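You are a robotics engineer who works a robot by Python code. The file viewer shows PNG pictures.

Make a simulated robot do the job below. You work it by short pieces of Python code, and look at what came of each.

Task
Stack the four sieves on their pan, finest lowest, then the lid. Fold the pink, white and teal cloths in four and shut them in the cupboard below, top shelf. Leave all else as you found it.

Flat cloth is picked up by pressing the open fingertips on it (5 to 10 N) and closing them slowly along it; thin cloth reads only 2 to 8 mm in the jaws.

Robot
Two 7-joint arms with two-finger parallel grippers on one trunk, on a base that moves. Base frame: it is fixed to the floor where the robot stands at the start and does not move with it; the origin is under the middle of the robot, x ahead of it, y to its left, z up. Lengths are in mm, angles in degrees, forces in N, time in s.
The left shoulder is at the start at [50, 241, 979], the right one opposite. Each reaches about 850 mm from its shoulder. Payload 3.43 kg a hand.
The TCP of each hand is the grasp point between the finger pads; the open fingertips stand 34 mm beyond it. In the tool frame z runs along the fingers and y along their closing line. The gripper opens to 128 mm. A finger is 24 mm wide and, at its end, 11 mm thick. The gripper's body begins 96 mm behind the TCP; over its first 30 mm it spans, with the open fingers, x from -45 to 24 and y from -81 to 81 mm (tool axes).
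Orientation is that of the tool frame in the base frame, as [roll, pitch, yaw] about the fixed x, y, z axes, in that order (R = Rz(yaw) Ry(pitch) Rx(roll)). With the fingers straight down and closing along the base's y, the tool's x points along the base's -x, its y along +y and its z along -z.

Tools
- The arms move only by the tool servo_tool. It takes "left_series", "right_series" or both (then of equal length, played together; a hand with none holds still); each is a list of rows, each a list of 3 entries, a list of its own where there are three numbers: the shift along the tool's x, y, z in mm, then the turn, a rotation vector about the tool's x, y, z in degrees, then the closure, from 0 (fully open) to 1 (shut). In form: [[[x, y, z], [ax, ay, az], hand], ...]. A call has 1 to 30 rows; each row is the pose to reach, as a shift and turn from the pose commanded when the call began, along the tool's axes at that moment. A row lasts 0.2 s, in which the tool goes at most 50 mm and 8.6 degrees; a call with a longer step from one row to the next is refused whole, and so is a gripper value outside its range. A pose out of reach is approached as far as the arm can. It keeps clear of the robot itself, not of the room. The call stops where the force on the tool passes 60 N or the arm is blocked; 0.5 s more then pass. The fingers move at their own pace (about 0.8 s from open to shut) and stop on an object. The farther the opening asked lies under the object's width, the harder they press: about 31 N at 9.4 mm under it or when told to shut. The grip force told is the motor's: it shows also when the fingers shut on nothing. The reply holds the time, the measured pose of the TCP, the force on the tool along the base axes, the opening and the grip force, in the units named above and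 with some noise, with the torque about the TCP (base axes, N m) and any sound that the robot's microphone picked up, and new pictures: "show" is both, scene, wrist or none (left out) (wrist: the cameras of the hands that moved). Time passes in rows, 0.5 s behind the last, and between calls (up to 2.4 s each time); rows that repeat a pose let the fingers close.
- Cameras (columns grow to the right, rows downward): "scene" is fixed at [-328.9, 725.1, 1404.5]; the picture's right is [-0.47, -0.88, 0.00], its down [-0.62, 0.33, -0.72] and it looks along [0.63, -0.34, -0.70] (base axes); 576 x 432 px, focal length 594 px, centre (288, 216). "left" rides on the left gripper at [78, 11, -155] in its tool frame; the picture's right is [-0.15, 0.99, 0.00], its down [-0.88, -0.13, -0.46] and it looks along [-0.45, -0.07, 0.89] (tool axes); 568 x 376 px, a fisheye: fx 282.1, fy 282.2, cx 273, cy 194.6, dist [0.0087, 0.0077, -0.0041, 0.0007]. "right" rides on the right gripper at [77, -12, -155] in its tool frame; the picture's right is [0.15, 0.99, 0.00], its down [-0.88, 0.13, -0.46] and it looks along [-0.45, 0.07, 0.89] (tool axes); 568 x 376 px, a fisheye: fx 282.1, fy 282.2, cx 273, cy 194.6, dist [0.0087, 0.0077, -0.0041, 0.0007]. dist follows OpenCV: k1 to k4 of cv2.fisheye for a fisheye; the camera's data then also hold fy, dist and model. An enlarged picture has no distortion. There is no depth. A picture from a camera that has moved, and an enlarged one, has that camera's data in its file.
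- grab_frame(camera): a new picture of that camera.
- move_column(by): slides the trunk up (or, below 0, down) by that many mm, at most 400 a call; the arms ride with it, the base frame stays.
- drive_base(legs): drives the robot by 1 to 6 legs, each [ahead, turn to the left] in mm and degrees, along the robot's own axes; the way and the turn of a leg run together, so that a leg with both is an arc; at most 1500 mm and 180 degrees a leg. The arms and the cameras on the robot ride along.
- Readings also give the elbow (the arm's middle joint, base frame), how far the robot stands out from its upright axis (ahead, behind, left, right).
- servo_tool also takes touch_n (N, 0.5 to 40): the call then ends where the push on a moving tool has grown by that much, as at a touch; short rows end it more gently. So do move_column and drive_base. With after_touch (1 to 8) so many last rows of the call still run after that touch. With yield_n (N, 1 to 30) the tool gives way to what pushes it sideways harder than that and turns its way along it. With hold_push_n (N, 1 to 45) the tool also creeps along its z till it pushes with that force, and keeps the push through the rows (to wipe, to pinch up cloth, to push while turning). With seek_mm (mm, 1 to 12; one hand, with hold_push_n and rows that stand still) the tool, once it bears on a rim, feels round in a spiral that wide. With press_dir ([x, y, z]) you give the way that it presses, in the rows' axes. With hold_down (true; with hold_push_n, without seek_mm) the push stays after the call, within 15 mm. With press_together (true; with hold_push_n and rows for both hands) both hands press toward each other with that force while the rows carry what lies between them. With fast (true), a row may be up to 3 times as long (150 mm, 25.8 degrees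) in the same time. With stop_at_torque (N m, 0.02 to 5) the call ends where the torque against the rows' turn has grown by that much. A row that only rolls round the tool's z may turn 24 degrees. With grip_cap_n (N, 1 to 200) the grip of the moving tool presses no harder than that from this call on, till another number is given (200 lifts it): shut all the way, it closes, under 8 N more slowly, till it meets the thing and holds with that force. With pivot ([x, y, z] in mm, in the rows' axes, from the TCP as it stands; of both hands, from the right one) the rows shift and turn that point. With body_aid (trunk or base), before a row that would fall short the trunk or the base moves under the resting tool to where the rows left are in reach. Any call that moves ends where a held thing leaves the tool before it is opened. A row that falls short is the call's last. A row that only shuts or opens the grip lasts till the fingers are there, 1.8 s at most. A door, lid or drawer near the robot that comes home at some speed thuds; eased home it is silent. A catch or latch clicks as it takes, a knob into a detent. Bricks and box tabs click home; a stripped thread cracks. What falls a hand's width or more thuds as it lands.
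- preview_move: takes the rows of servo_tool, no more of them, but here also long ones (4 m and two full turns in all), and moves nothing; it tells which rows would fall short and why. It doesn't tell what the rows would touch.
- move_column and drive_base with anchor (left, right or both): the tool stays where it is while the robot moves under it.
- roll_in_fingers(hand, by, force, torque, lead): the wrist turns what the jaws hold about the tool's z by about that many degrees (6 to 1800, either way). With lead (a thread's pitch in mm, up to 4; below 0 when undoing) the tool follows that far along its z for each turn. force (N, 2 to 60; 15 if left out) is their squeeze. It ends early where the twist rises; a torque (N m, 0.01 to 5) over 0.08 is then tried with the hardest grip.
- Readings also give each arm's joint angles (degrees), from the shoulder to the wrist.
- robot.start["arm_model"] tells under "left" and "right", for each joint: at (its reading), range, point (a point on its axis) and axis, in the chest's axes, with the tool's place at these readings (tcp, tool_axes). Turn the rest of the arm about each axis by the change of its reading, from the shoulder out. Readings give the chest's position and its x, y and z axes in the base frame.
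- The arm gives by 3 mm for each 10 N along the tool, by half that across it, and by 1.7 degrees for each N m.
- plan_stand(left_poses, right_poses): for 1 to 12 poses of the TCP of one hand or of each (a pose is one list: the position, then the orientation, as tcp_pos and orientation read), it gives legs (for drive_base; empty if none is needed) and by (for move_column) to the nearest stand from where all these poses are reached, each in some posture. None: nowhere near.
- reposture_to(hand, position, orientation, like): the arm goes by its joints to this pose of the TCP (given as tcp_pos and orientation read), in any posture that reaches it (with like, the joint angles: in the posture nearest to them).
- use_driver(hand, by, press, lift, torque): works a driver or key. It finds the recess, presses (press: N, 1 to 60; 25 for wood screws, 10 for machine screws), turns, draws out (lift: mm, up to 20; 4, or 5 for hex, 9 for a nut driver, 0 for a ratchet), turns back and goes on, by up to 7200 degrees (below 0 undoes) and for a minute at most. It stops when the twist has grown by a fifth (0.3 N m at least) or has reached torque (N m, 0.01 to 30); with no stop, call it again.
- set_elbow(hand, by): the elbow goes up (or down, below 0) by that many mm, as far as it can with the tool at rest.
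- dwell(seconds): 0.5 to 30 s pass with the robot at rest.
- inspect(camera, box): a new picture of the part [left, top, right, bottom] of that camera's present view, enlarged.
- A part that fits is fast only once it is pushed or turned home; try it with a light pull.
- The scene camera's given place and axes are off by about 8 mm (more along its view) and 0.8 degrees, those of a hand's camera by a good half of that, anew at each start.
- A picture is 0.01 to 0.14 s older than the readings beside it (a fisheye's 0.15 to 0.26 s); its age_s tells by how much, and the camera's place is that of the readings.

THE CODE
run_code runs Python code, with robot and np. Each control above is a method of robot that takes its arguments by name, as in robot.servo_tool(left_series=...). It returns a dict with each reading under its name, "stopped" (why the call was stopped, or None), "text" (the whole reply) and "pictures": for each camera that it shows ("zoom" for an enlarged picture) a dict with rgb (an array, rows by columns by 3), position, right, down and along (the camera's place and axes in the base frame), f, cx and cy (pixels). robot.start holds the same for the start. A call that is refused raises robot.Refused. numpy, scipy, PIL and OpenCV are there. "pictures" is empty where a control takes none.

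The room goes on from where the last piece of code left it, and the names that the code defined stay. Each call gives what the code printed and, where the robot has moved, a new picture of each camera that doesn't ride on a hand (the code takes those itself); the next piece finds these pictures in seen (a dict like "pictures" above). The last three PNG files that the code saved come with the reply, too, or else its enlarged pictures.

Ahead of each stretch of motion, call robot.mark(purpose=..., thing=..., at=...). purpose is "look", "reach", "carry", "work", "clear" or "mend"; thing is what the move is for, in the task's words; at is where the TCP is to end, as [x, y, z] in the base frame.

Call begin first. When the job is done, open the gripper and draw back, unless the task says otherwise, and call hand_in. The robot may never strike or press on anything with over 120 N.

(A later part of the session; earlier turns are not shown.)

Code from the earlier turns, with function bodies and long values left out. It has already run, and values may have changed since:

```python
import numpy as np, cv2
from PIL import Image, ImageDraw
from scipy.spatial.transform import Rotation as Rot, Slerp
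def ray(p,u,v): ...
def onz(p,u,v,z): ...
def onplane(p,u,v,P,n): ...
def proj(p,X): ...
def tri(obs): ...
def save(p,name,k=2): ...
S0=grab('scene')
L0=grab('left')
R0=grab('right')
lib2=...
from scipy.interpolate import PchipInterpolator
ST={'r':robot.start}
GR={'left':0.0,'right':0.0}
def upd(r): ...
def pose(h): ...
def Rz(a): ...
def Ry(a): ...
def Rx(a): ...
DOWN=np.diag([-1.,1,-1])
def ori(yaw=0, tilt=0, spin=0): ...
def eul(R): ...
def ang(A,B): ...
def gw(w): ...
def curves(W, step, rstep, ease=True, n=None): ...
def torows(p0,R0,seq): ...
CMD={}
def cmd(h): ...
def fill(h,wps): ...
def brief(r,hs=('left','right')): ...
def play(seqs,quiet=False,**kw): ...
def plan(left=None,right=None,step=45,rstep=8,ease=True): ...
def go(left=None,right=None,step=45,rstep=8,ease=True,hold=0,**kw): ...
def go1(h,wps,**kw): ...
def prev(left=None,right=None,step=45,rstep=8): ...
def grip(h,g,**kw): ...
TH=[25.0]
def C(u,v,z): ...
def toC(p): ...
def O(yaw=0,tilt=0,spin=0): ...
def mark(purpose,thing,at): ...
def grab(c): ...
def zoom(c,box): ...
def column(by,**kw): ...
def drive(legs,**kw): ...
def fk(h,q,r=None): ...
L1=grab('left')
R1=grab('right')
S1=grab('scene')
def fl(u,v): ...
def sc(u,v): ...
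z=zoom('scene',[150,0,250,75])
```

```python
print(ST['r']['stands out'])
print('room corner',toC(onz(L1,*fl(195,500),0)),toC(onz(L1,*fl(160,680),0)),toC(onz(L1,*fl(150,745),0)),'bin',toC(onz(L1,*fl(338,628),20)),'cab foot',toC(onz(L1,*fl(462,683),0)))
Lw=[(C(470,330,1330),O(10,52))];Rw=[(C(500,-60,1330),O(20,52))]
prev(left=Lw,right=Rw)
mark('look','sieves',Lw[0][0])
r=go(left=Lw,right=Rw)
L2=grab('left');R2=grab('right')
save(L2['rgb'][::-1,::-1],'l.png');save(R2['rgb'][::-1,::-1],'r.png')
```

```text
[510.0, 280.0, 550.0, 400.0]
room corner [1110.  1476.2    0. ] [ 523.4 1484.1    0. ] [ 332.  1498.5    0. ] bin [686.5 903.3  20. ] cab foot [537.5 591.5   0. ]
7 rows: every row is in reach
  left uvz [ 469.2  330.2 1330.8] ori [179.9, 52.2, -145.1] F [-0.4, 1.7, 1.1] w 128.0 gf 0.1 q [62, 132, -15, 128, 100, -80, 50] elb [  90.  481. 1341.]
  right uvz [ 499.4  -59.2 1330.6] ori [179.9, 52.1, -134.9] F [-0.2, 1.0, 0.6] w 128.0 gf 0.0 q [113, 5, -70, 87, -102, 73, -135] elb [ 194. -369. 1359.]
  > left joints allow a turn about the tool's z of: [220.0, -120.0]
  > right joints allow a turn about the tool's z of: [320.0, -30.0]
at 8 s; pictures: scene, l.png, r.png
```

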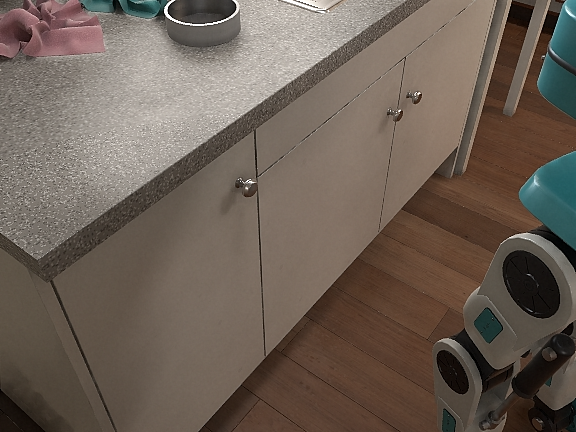

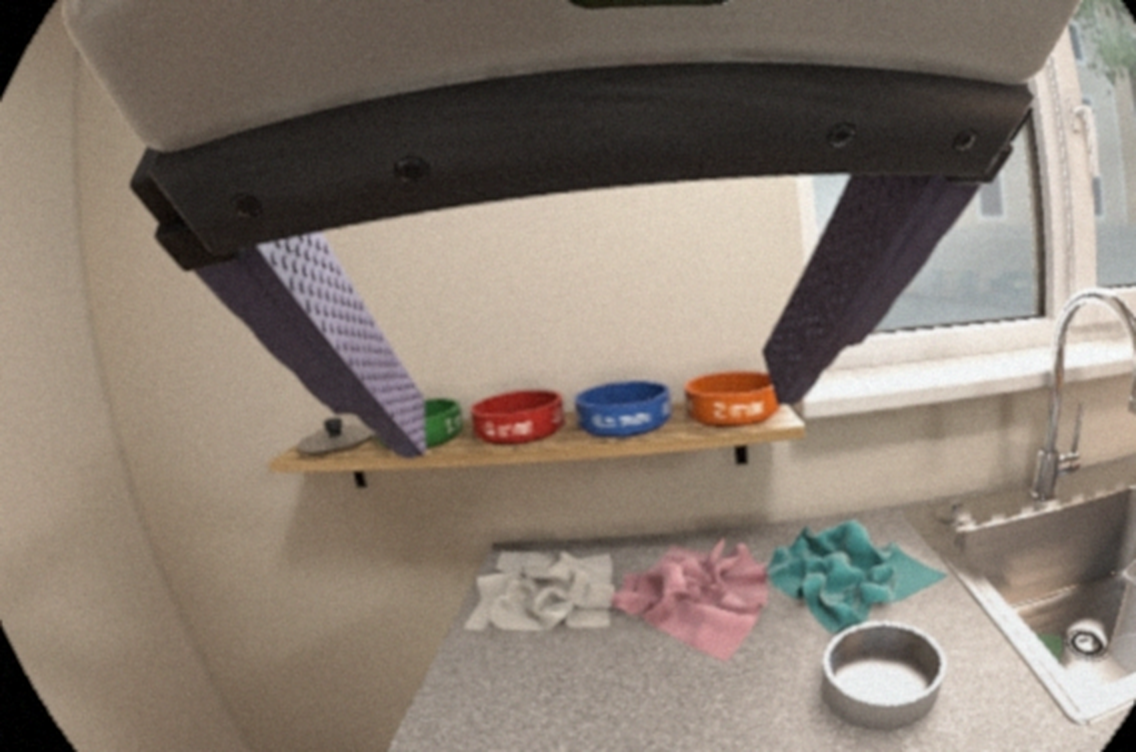

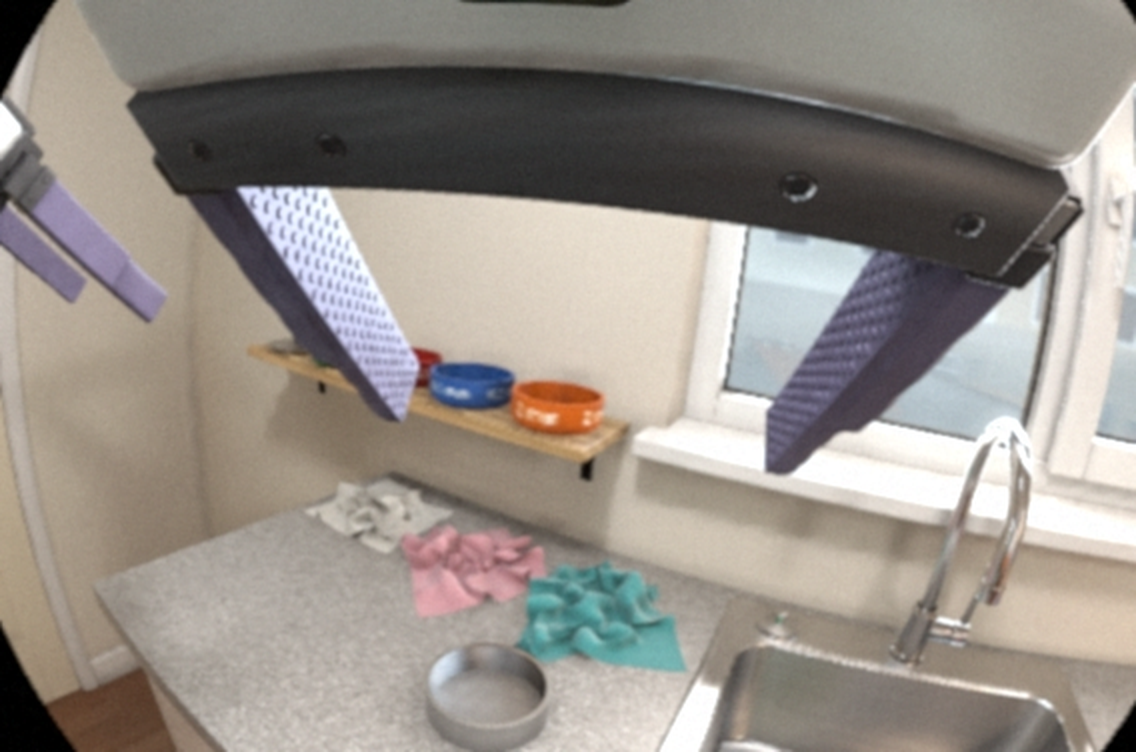

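```python
def zflip(c,u0,v0,u1,v1):
    # box given in flipped x2 picture
    a=fl(u1,v1);b=fl(u0,v0)
    return zoom(c,[max(0,a[0]),max(0,a[1]),min(568,b[0]),min(376,b[1])])
def sf(p,name,k=2): save(p['rgb'][::-1,::-1].copy(),name,k)
ZL1=zflip('left',280,300,570,560);sf(ZL1,'a.png')
ZL2=zflip('left',560,290,810,520);sf(ZL2,'b.png')
ZR1=zflip('right',400,290,640,500);sf(ZR1,'c.png')
```

```text
at 8 s; pictures: a.png, b.png, c.png
```

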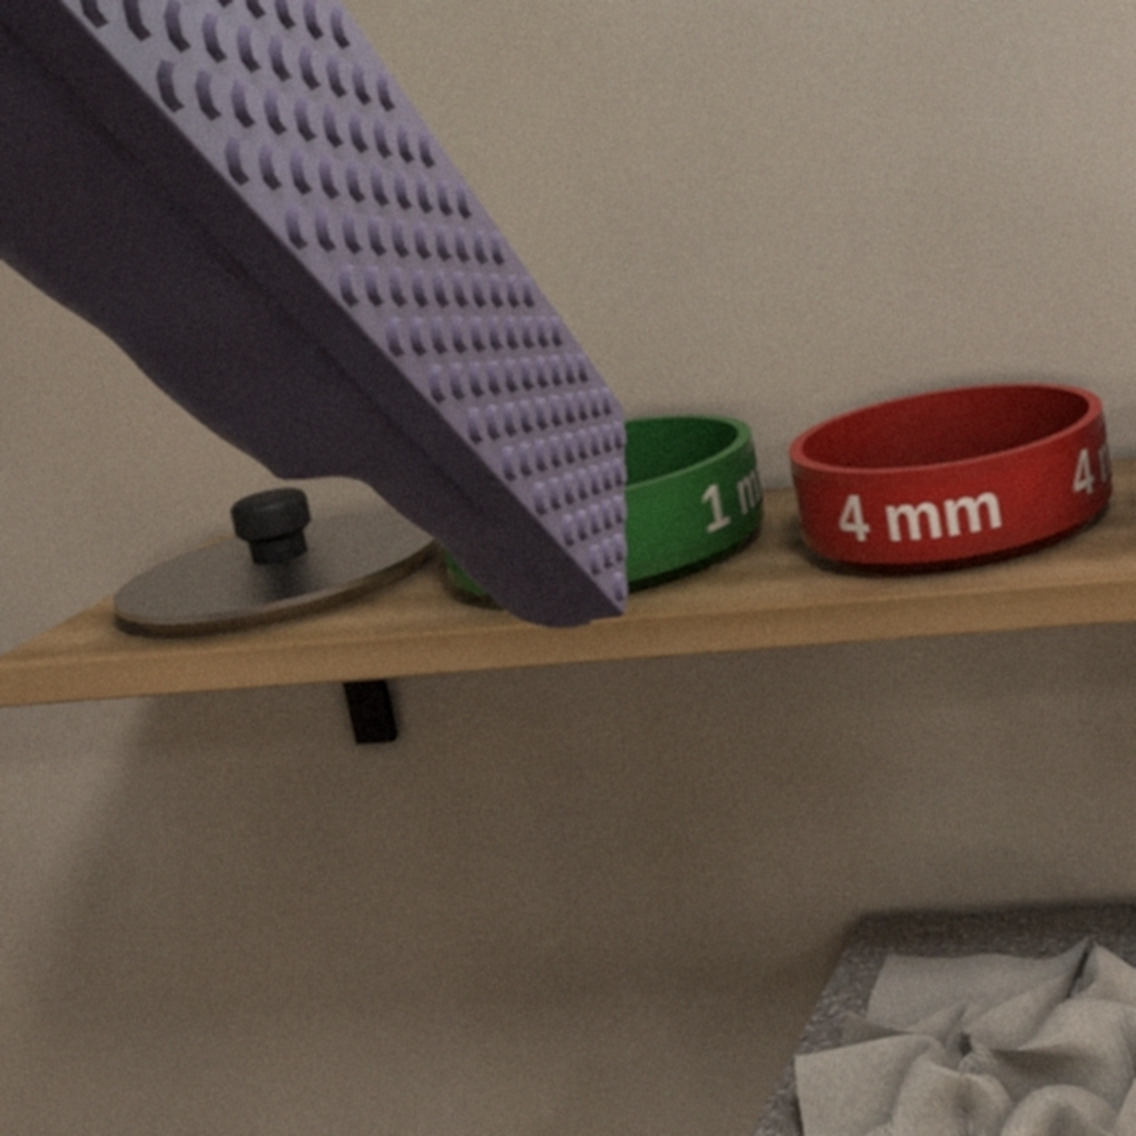

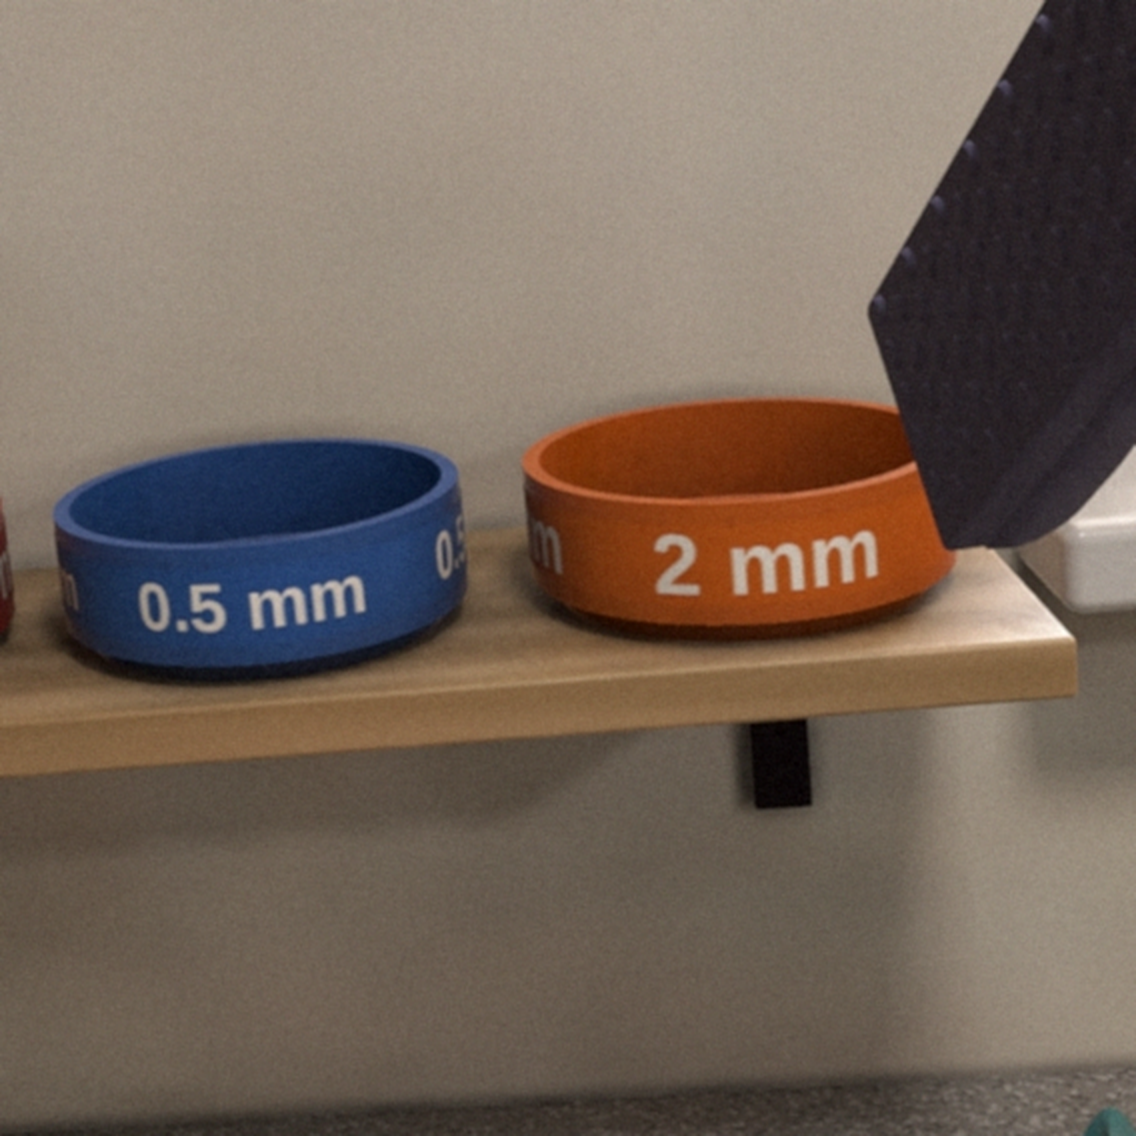

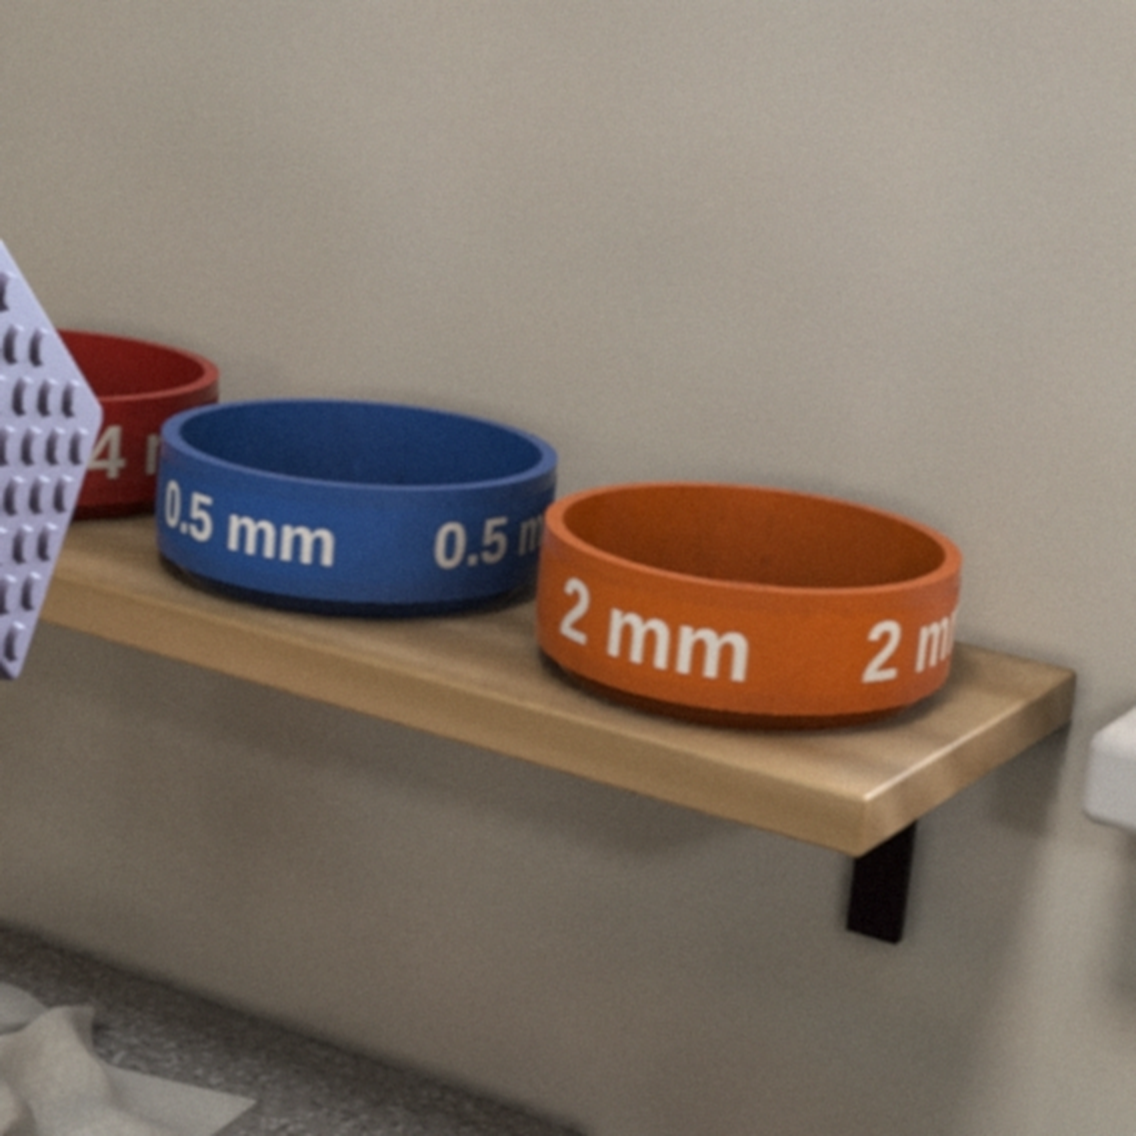

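```python
lib3=r'''
from scipy.optimize import least_squares
def uf(p,u,v,k=2):
    h,w=p['rgb'].shape[:2]; return (p, w-1-((u+0.5)/k-0.5), h-1-((v+0.5)/k-0.5))
def un(p,u,v,k=2): return (p,(u+0.5)/k-0.5,(v+0.5)/k-0.5)
def triC(*obs):
    X,e=tri(obs); return toC(X),e
def onzC(o,z): return toC(onz(*o,z))
def fitcirc(obs,x0,fixz=None,fixr=None):
    def unpack(x):
        return x[0],x[1],(x[2] if fixz is None else fixz),(x[3] if fixr is None else fixr)
    def res(x):
        u,v,z,r=unpack(x);out=[]
        t=np.linspace(0,2*np.pi,1500);P=np.stack([u+r*np.cos(t),v+r*np.sin(t),z+0*t],1)@Rz(TH[0]).T
        cache={}
        for p,a,b in obs:
            if id(p) not in cache: cache[id(p)]=proj(p,P)
            Q=cache[id(p)];d=np.linalg.norm(Q-[a,b],axis=1);i=min(d.argmin(),len(t)-2);e=Q[i+1]-Q[i];e/=np.linalg.norm(e)
            out.append(e[0]*(b-Q[i,1])-e[1]*(a-Q[i,0]))
        return np.array(out)
    s=least_squares(res,x0,diff_step=1e-4,loss='soft_l1')
    return np.array(unpack(s.x)),round(float(np.sqrt(np.mean(s.fun**2))),2)
def ortho(p,z,u0,u1,v0,v1,s=2.0,grid=50):
    # top view: up=+u, left=+v
    U=np.arange(u1,u0,-1/s);V=np.arange(v1,v0,-1/s)
    UU,VV=np.meshgrid(U,V,indexing='ij');X=np.stack([UU,VV,UU*0+z],-1)@Rz(TH[0]).T
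    q=proj(p,X.reshape(-1,3)).reshape(len(U),len(V),2).astype(np.float32)
    im=cv2.remap(p['rgb'],q[...,0],q[...,1],cv2.INTER_CUBIC)
    if grid:
        I=Image.fromarray(im);d=ImageDraw.Draw(I,'RGBA')
        for u in range(int(np.ceil(u0/grid))*grid,int(u1)+1,grid):
            y=(u1-u)*s;d.line([0,y,im.shape[1],y],fill=(255,255,0,70));d.text((2,y),str(u),fill=(255,255,0,255))
        for v in range(int(np.ceil(v0/grid))*grid,int(v1)+1,grid):
            x=(v1-v)*s;d.line([x,0,x,im.shape[0]],fill=(255,255,0,70));d.text((x+2,2),str(v),fill=(255,255,0,255))
        im=np.array(I)
    return im
'''
open('lib3.py','w').write(lib3);exec(lib3)
print('shelf corner',triC(uf(ZL2,1075,640),uf(ZR1,866,797)),triC(uf(ZL2,1076,693),uf(ZR1,860,856)))
print('shelf back',triC(uf(ZL2,985,540),uf(ZR1,1076,675)))
print('bracket',triC(uf(ZL2,811,805),uf(ZR1,900,941)))
bl=[uf(ZL2,*x) for x in [(53,516),(100,474),(200,447),(310,438),(410,446),(458,470),(420,508),(330,536),(220,549),(110,543)]]+[uf(ZR1,*x) for x in [(160,428),(220,403),(310,398),(420,407),(510,428),(557,458),(520,481),(420,490),(300,482),(200,458)]]
print('blue',fitcirc(bl,[1020,300,1190,68]))
og=[uf(ZL2,*x) for x in [(523,461),(570,427),(670,404),(780,398),(880,405),(900,475),(800,499),(690,505),(580,492)]]+[uf(ZR1,*x) for x in [(545,512),(600,487),(700,482),(820,495),(920,524),(963,562),(920,588),(820,594),(700,583),(590,551)]]
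print('orange',fitcirc(og,[1020,130,1190,68]))
print('counter back',triC((L2,*fl(493,545)),(R2,*fl(390,473))))
print('sink c',triC((L2,*fl(1080,722)),(L1,*fl(905,374)),(R1,*fl(444,415))))
print('pink c',triC((L2,*fl(727,659)),(R2,*fl(418,616)),(L1,*fl(565,281))))
print('teal c',triC((L2,*fl(947,574)),(R2,*fl(686,670)),(L1,*fl(786,212))))
print('front corner',triC((R2,*fl(96,586)),(L1,*fl(233,543)),(R1,*fl(5,382))))
```

```text
shelf corner (array([ 935.8,  129.8, 1136.3]), [4.6, 4.6]) (array([ 936.6,  129.7, 1120.1]), [5.3, 5.3])
shelf back (array([1064.2,  120.9, 1135.1]), [2.9, 2.9])
bracket (array([1085.7,  176.7, 1031.4]), [5.0, 5.0])
blue (array([1005.8,  350.2, 1181. ,   65.5]), 7.29)
orange (array([1002.5,  202.6, 1183.1,   68. ]), 8.0)
counter back (array([1076.7,  583.8,  922.9]), [7.5, 7.5])
sink c (array([578.1, -81. , 920.6]), [3.8, 3.5, 6.6])
pink c (array([779.7, 250.9, 923.5]), [5.5, 7.4, 2.2])
teal c (array([872.8, -62.6, 924.3]), [2.5, 6.6, 4.1])
front corner (array([488.9, 596.1, 914.2]), [5.6, 8.3, 5.4])
at 8 s; pictures: none, as the robot has not moved
```

```python
def P6(p,R): return [float(x) for x in p]+[float(x) for x in eul(R)]
def standof(r):
    x,y,h=ST['r']['robot x, y, heading']
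    for a,t in r['legs']:
        if abs(t)<1e-6: x+=a*np.cos(np.radians(h));y+=a*np.sin(np.radians(h))
        else:
            Rr=a/np.radians(t);x+=Rr*(np.sin(np.radians(h+t))-np.sin(np.radians(h)));y+=-Rr*(np.cos(np.radians(h+t))-np.cos(np.radians(h)));h+=t
    return toC([x,y,0])[:2],h-TH[0]
for Ls,Rs in [([P6(C(940,645,1185),O(0,0))],None),([P6(C(940,645,1185),O(0,0))],[P6(C(940,203,1185),O(0,0))]),([P6(C(1000,580,1185),O(0,40))],[P6(C(1000,270,1185),O(0,40))]),([P6(C(960,600,1185),O(0,20))],[P6(C(960,160,1185),O(0,20))])]:
    kw={}
    if Ls: kw['left_poses']=Ls
    if Rs: kw['right_poses']=Rs
    r=robot.plan_stand(**kw);print(r['text'])
    if r.get('legs') is not None: print(standof(r))
print('pan',fitcirc([(L2,*fl(*x)) for x in [(823,665),(845,632),(885,622),(925,635),(945,665),(925,694),(885,704),(843,694)]]+[(R2,*fl(*x)) for x in [(427,680),(450,652),(490,644),(530,658),(550,692),(530,720),(487,728),(445,712)]]+[(L1,*fl(*x)) for x in [(658,285),(680,254),(720,246),(762,262),(778,292),(755,320),(715,326),(675,312)]],[700,95,960,68]))
z=zoom('scene',[380,190,576,432]);save(z,'a.png',2)
```

```text
legs: [[0.0, -90.0], [-525.0, 0.0], [0.0, 60.0]]
by: 0.0
(array([225.5, 472.9]), -55.0)
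legs: None
by: None
legs: None
by: None
legs: None
by: None
pan (array([708.6,  96.7, 956.2,  63.6]), 1.96)
at 8 s; pictures: scene, a.png
```

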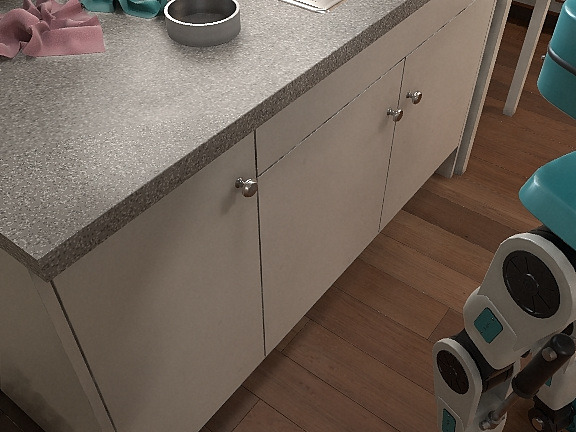

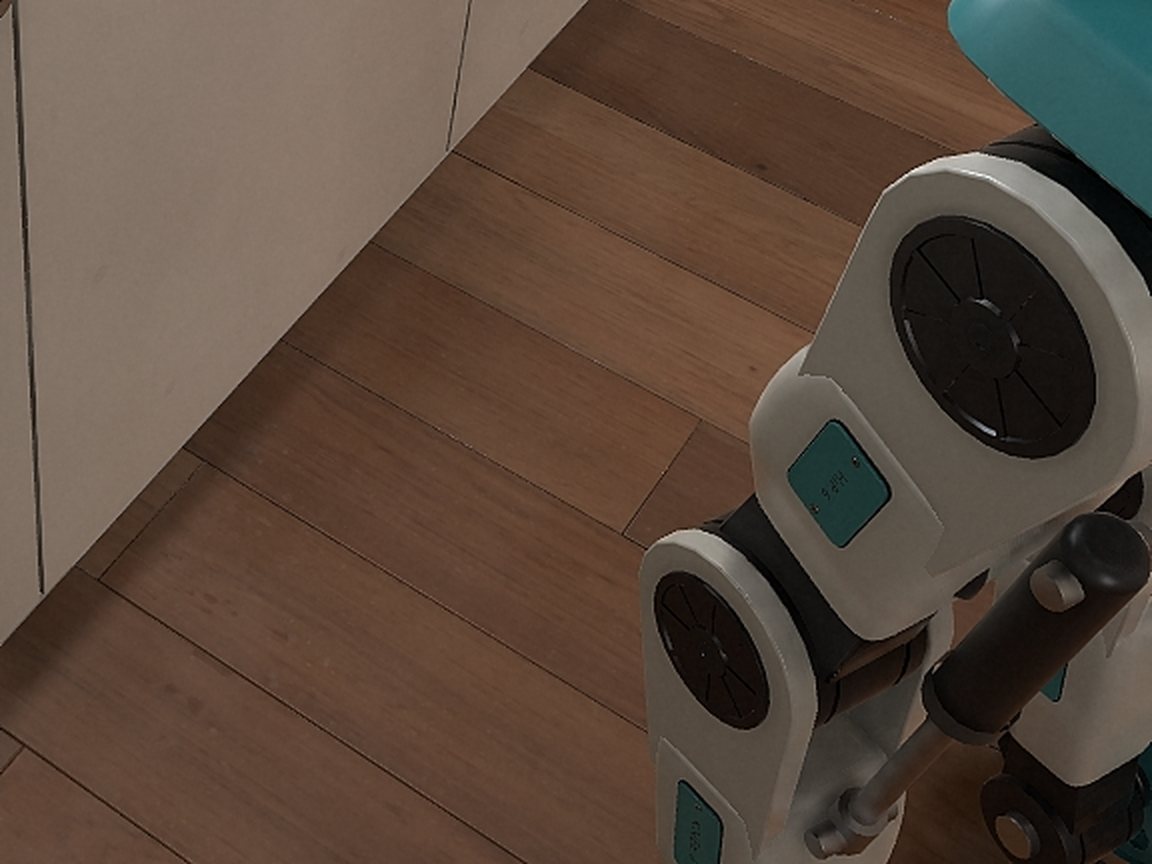

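```python
def q(Ls=None,Rs=None):
    kw={}
    if Ls: kw['left_poses']=[P6(*x) for x in Ls]
    if Rs: kw['right_poses']=[P6(*x) for x in Rs]
    r=robot.plan_stand(**kw)
    print(r['text'].replace('\n',' '), standof(r) if r.get('legs') is not None else None)
    return r
for u in (760,790,820,850):
    print(u);q([(C(u,600,1000),O(0,0))],[(C(u,120,1000),O(0,0))])
for u in (940,970,1000):
    print(u);q([(C(u,500,1185),O(0,0))])
print('all')
q([(C(940,350,1190),O(0,0,-90)),(C(940,645,1190),O(0,0,-90)),(C(1003,790,1170),O(0,20)),(C(660,140,970),O(0,0,-90)),(C(960,245,1190),O(-45,20))])
```

```text
760
legs: [[0.0, 78.7], [382.4, 0.0], [0.0, -48.7]] by: 0.0 (array([230. , 305.3]), 5.0)
790
legs: [[0.0, 78.7], [382.4, 0.0], [0.0, -48.7]] by: 0.0 (array([230. , 305.3]), 5.0)
820
legs: [[0.0, 78.7], [382.4, 0.0], [0.0, -48.7]] by: 0.0 (array([230. , 305.3]), 5.0)
850
legs: None by: None None
940
legs: [[0.0, 78.7], [382.4, 0.0], [0.0, -108.7]] by: 0.0 (array([230. , 305.3]), -55.0)
970
legs: [[0.0, 78.7], [382.4, 0.0], [0.0, -108.7]] by: 0.0 (array([230. , 305.3]), -55.0)
1000
legs: [[0.0, -90.0], [-525.0, 0.0], [0.0, 30.0]] by: 0.0 (array([225.5, 472.9]), -85.0)
all
legs: [[0.0, -90.0], [-525.0, 0.0], [0.0, 60.0]] by: 0.0 (array([225.5, 472.9]), -55.0)
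at 8 s; pictures: scene
```

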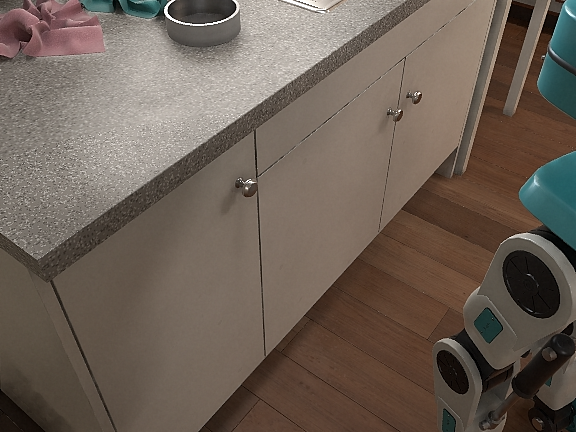

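```python
PICS=[('L0',L0),('R0',R0),('L1',L1),('R1',R1),('L2',L2),('R2',R2)]
mark('reach','0.5 mm sieve',C(786,511,1331))
r=drive([[0,-89.6],[-509,0],[0,59.6]])
S3=r['pictures']['scene'];print(S3['position'],S3['along'],r['chest position'],r['chest axes'])
L3=grab('left');R3=grab('right');PICS+=[('L3',L3),('R3',R3)]
sf(L3,'l.png');sf(R3,'r.png')
```

```text
left uvz [ 779.8  525.5 1330.6] ori [179.9, 52.2, -174.7] F [1.2, 0.0, 1.7] w 128.0 gf 0.0 q [62, 132, -15, 128, 100, -80, 50] elb [ 525.  844. 1340.]
  right uvz [ 613.6  171.1 1330.1] ori [179.8, 52.1, -164.6] F [0.9, 1.2, 0.4] w 128.0 gf 0.1 q [113, 5, -70, 87, -102, 73, -135] elb [ 196.   53. 1358.]
[-5.5, 512.5, -29.6] [211.6 466.8   0. ] [560.0, 280.0, 580.0, 310.0]
[-328.9  725.1 1404.5] [ 0.6 -0.3 -0.7] [-9.4, 514.3, 1228.9] [[0.8694, -0.4941, 0.0001], [0.4941, 0.8694, -0.0001], [0.0, 0.0002, 1.0]]
at 18 s; pictures: scene, l.png, r.png
```

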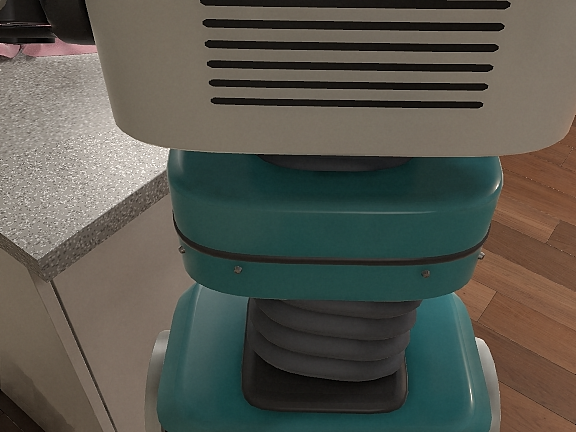

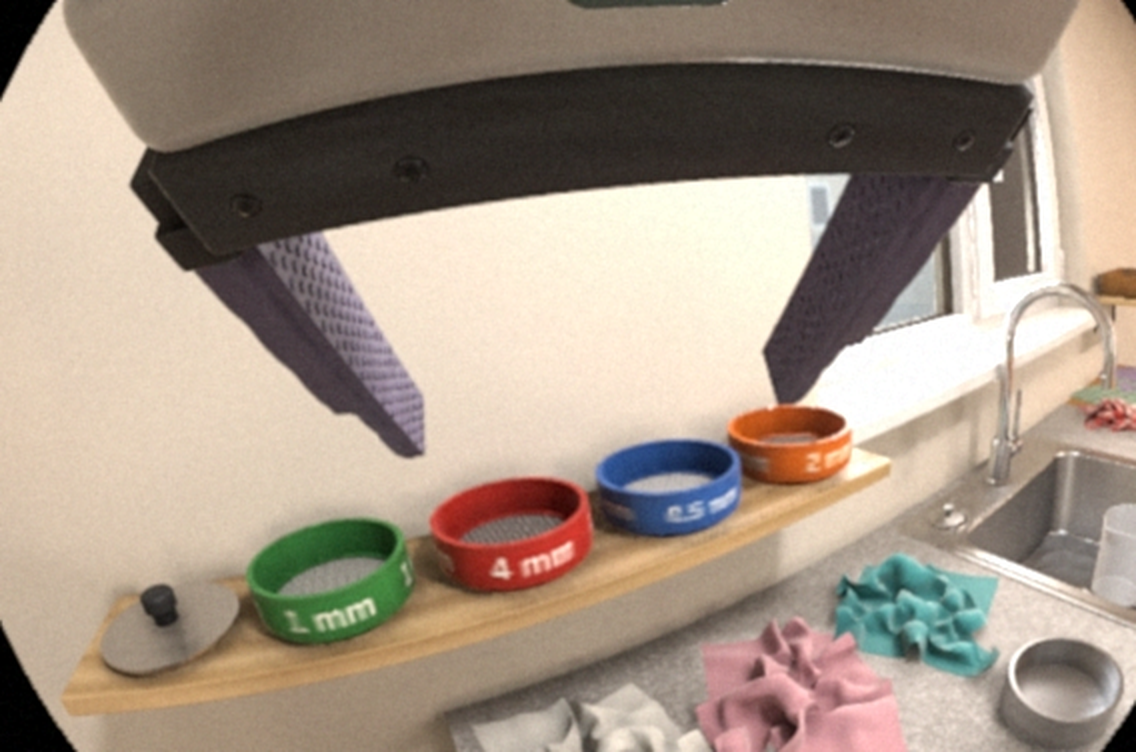

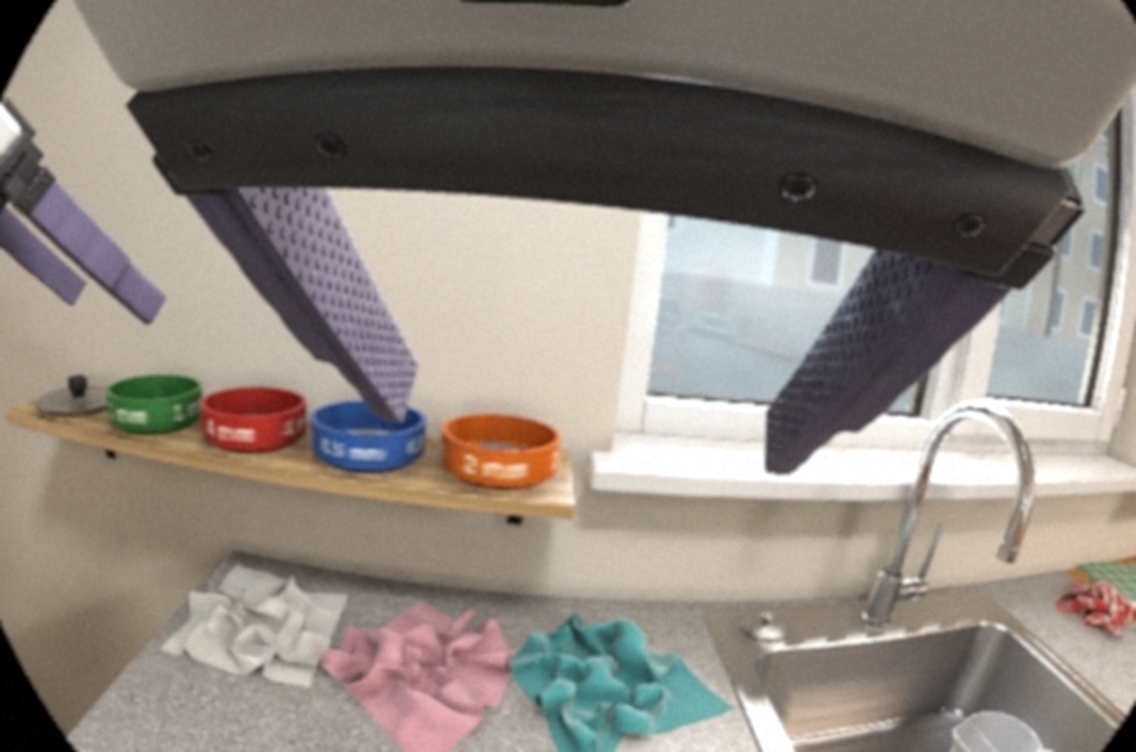

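```python
ZL3a=zflip('left',50,380,470,750);sf(ZL3a,'a.png')
ZL3b=zflip('left',420,300,900,640);sf(ZL3b,'b.png')
ZL3c=zflip('left',690,400,1135,750);sf(ZL3c,'c.png')
ZR3a=zflip('right',0,230,330,560);ZR3b=zflip('right',290,280,620,600);ZR3c=zflip('right',140,450,560,750);ZR3d=zflip('right',480,340,900,750)
```

```text
at 18 s; pictures: a.png, b.png, c.png
```

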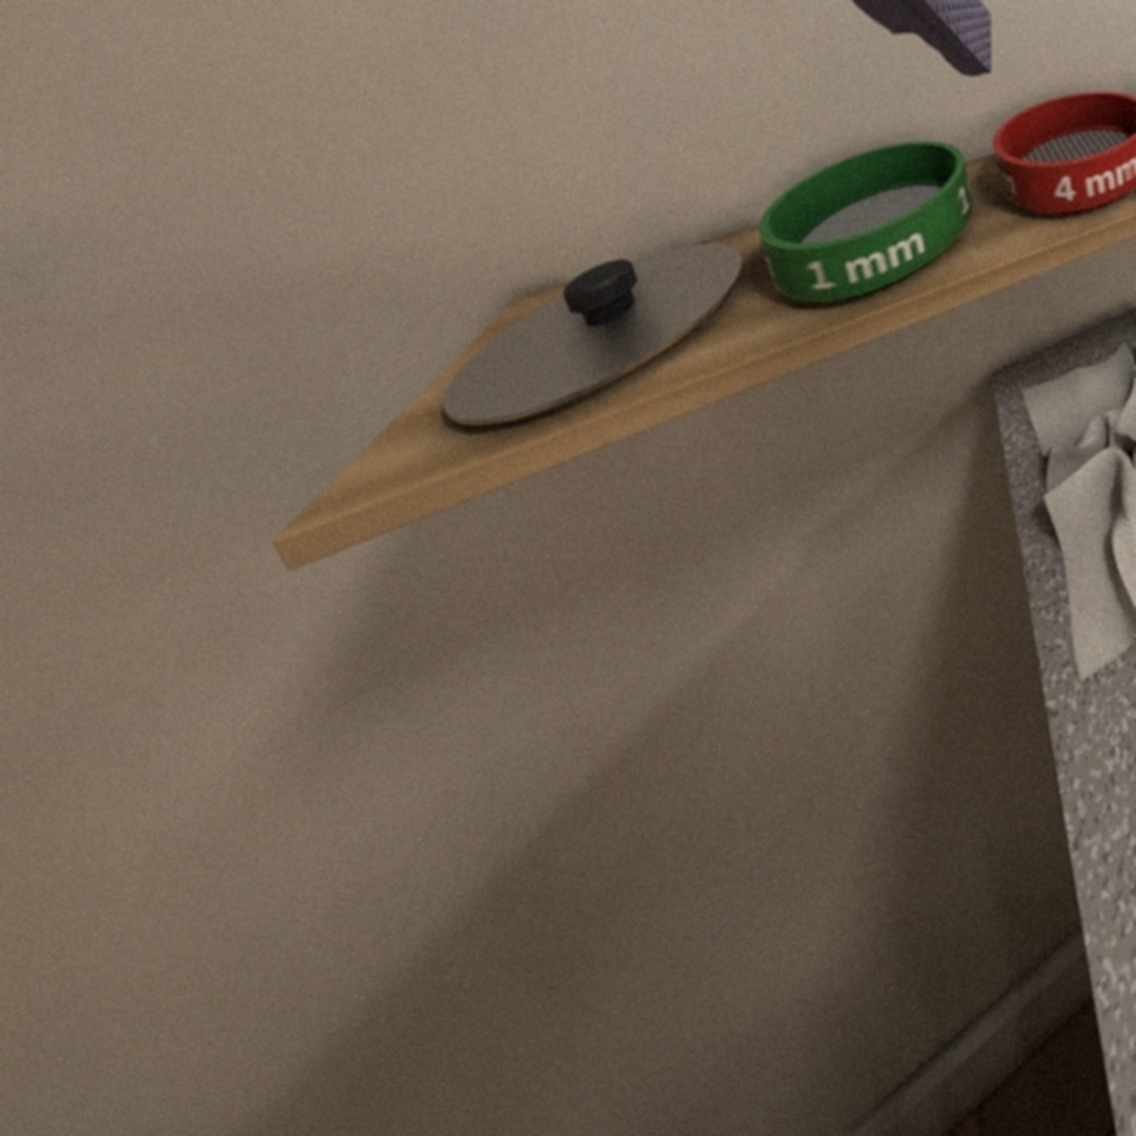

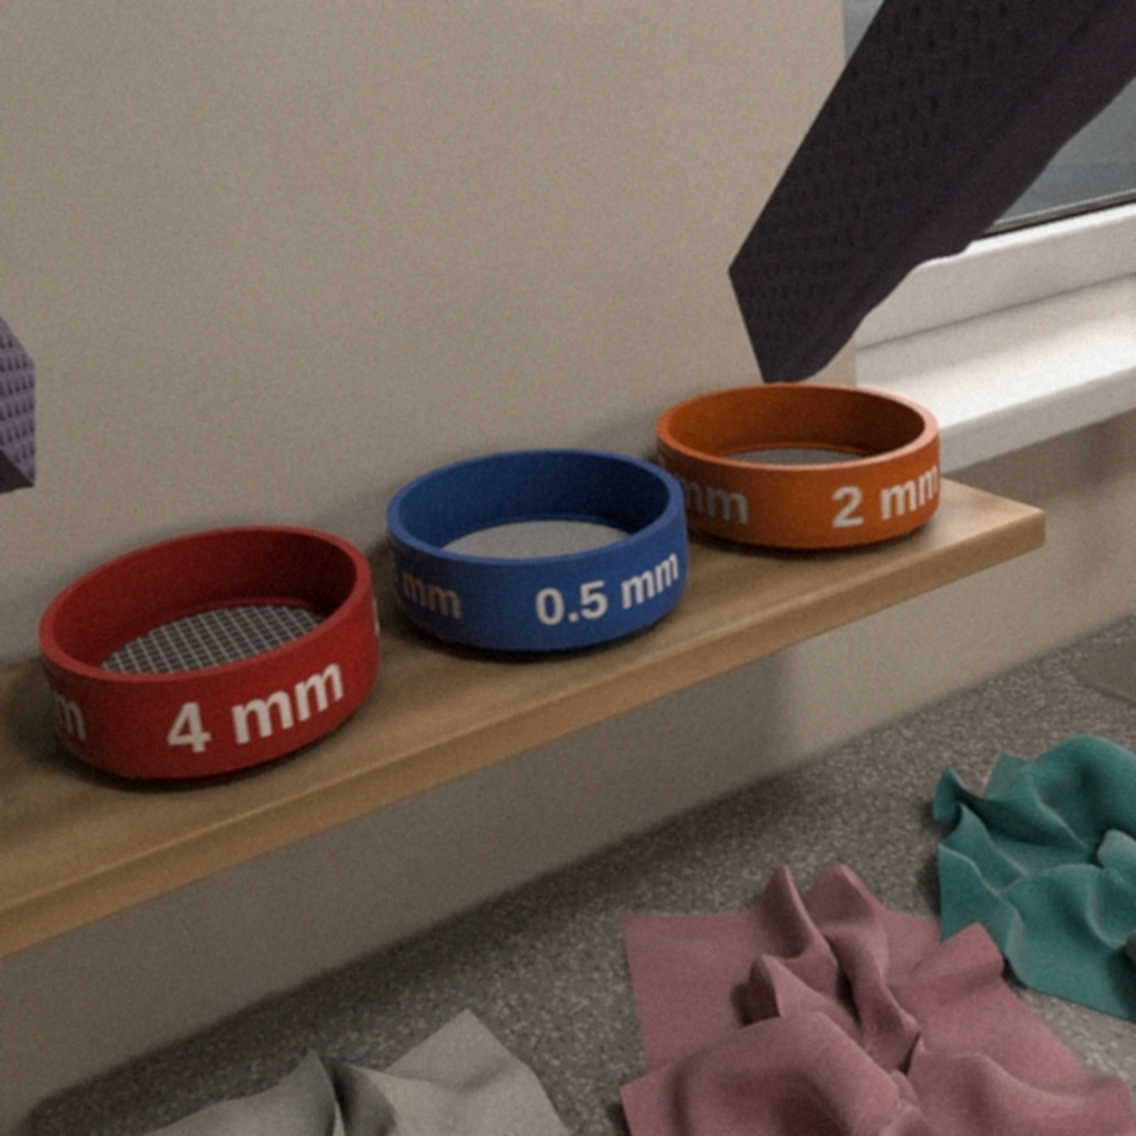

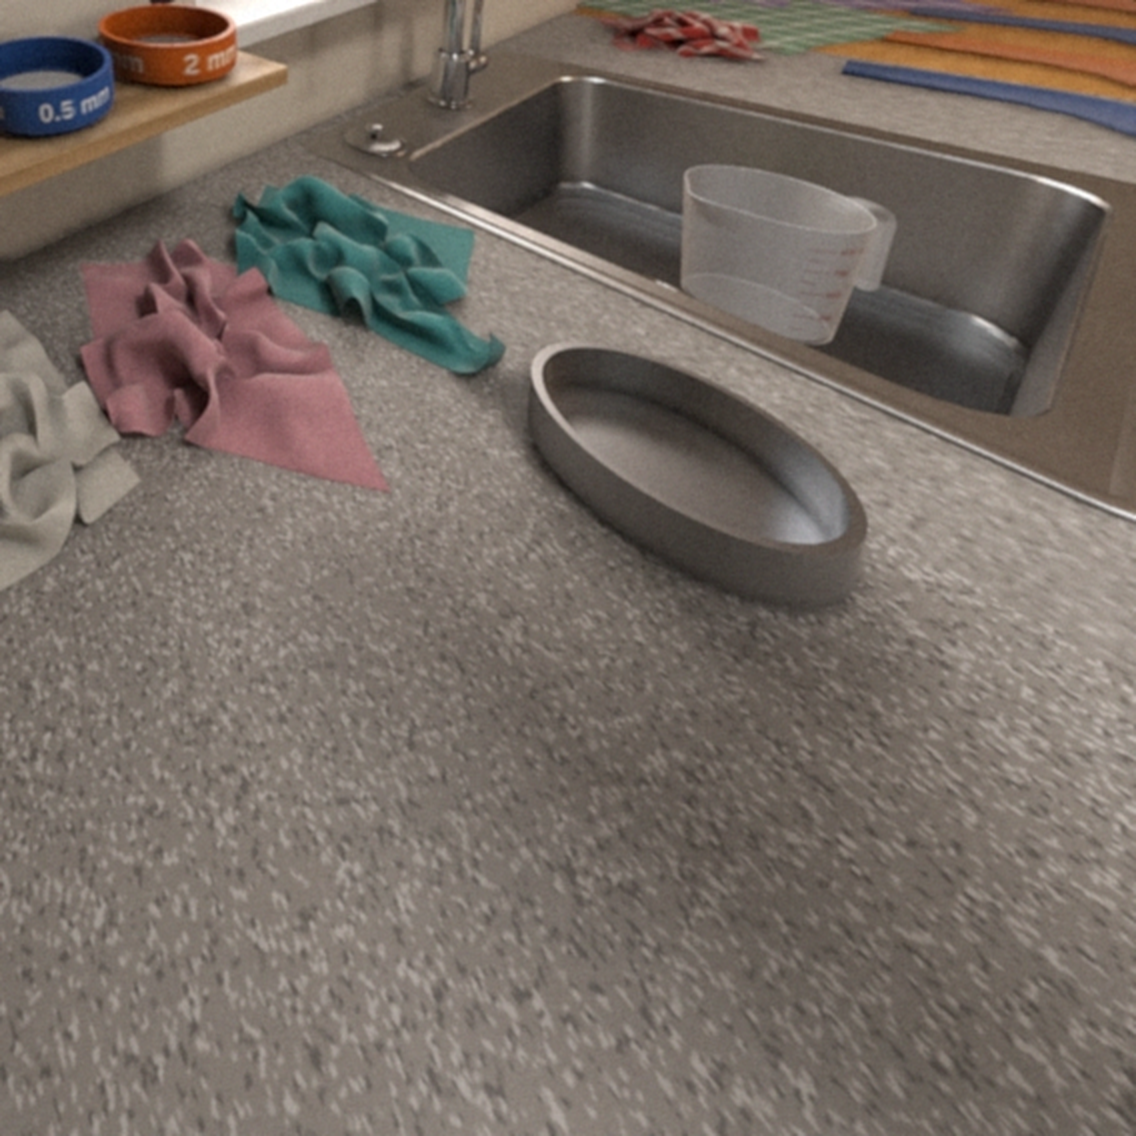

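```python
sf(ZR3a,'a.png');sf(ZR3b,'b.png');sf(ZR3d,'c.png')
```

```text
at 18 s; pictures: a.png, b.png, c.png
```

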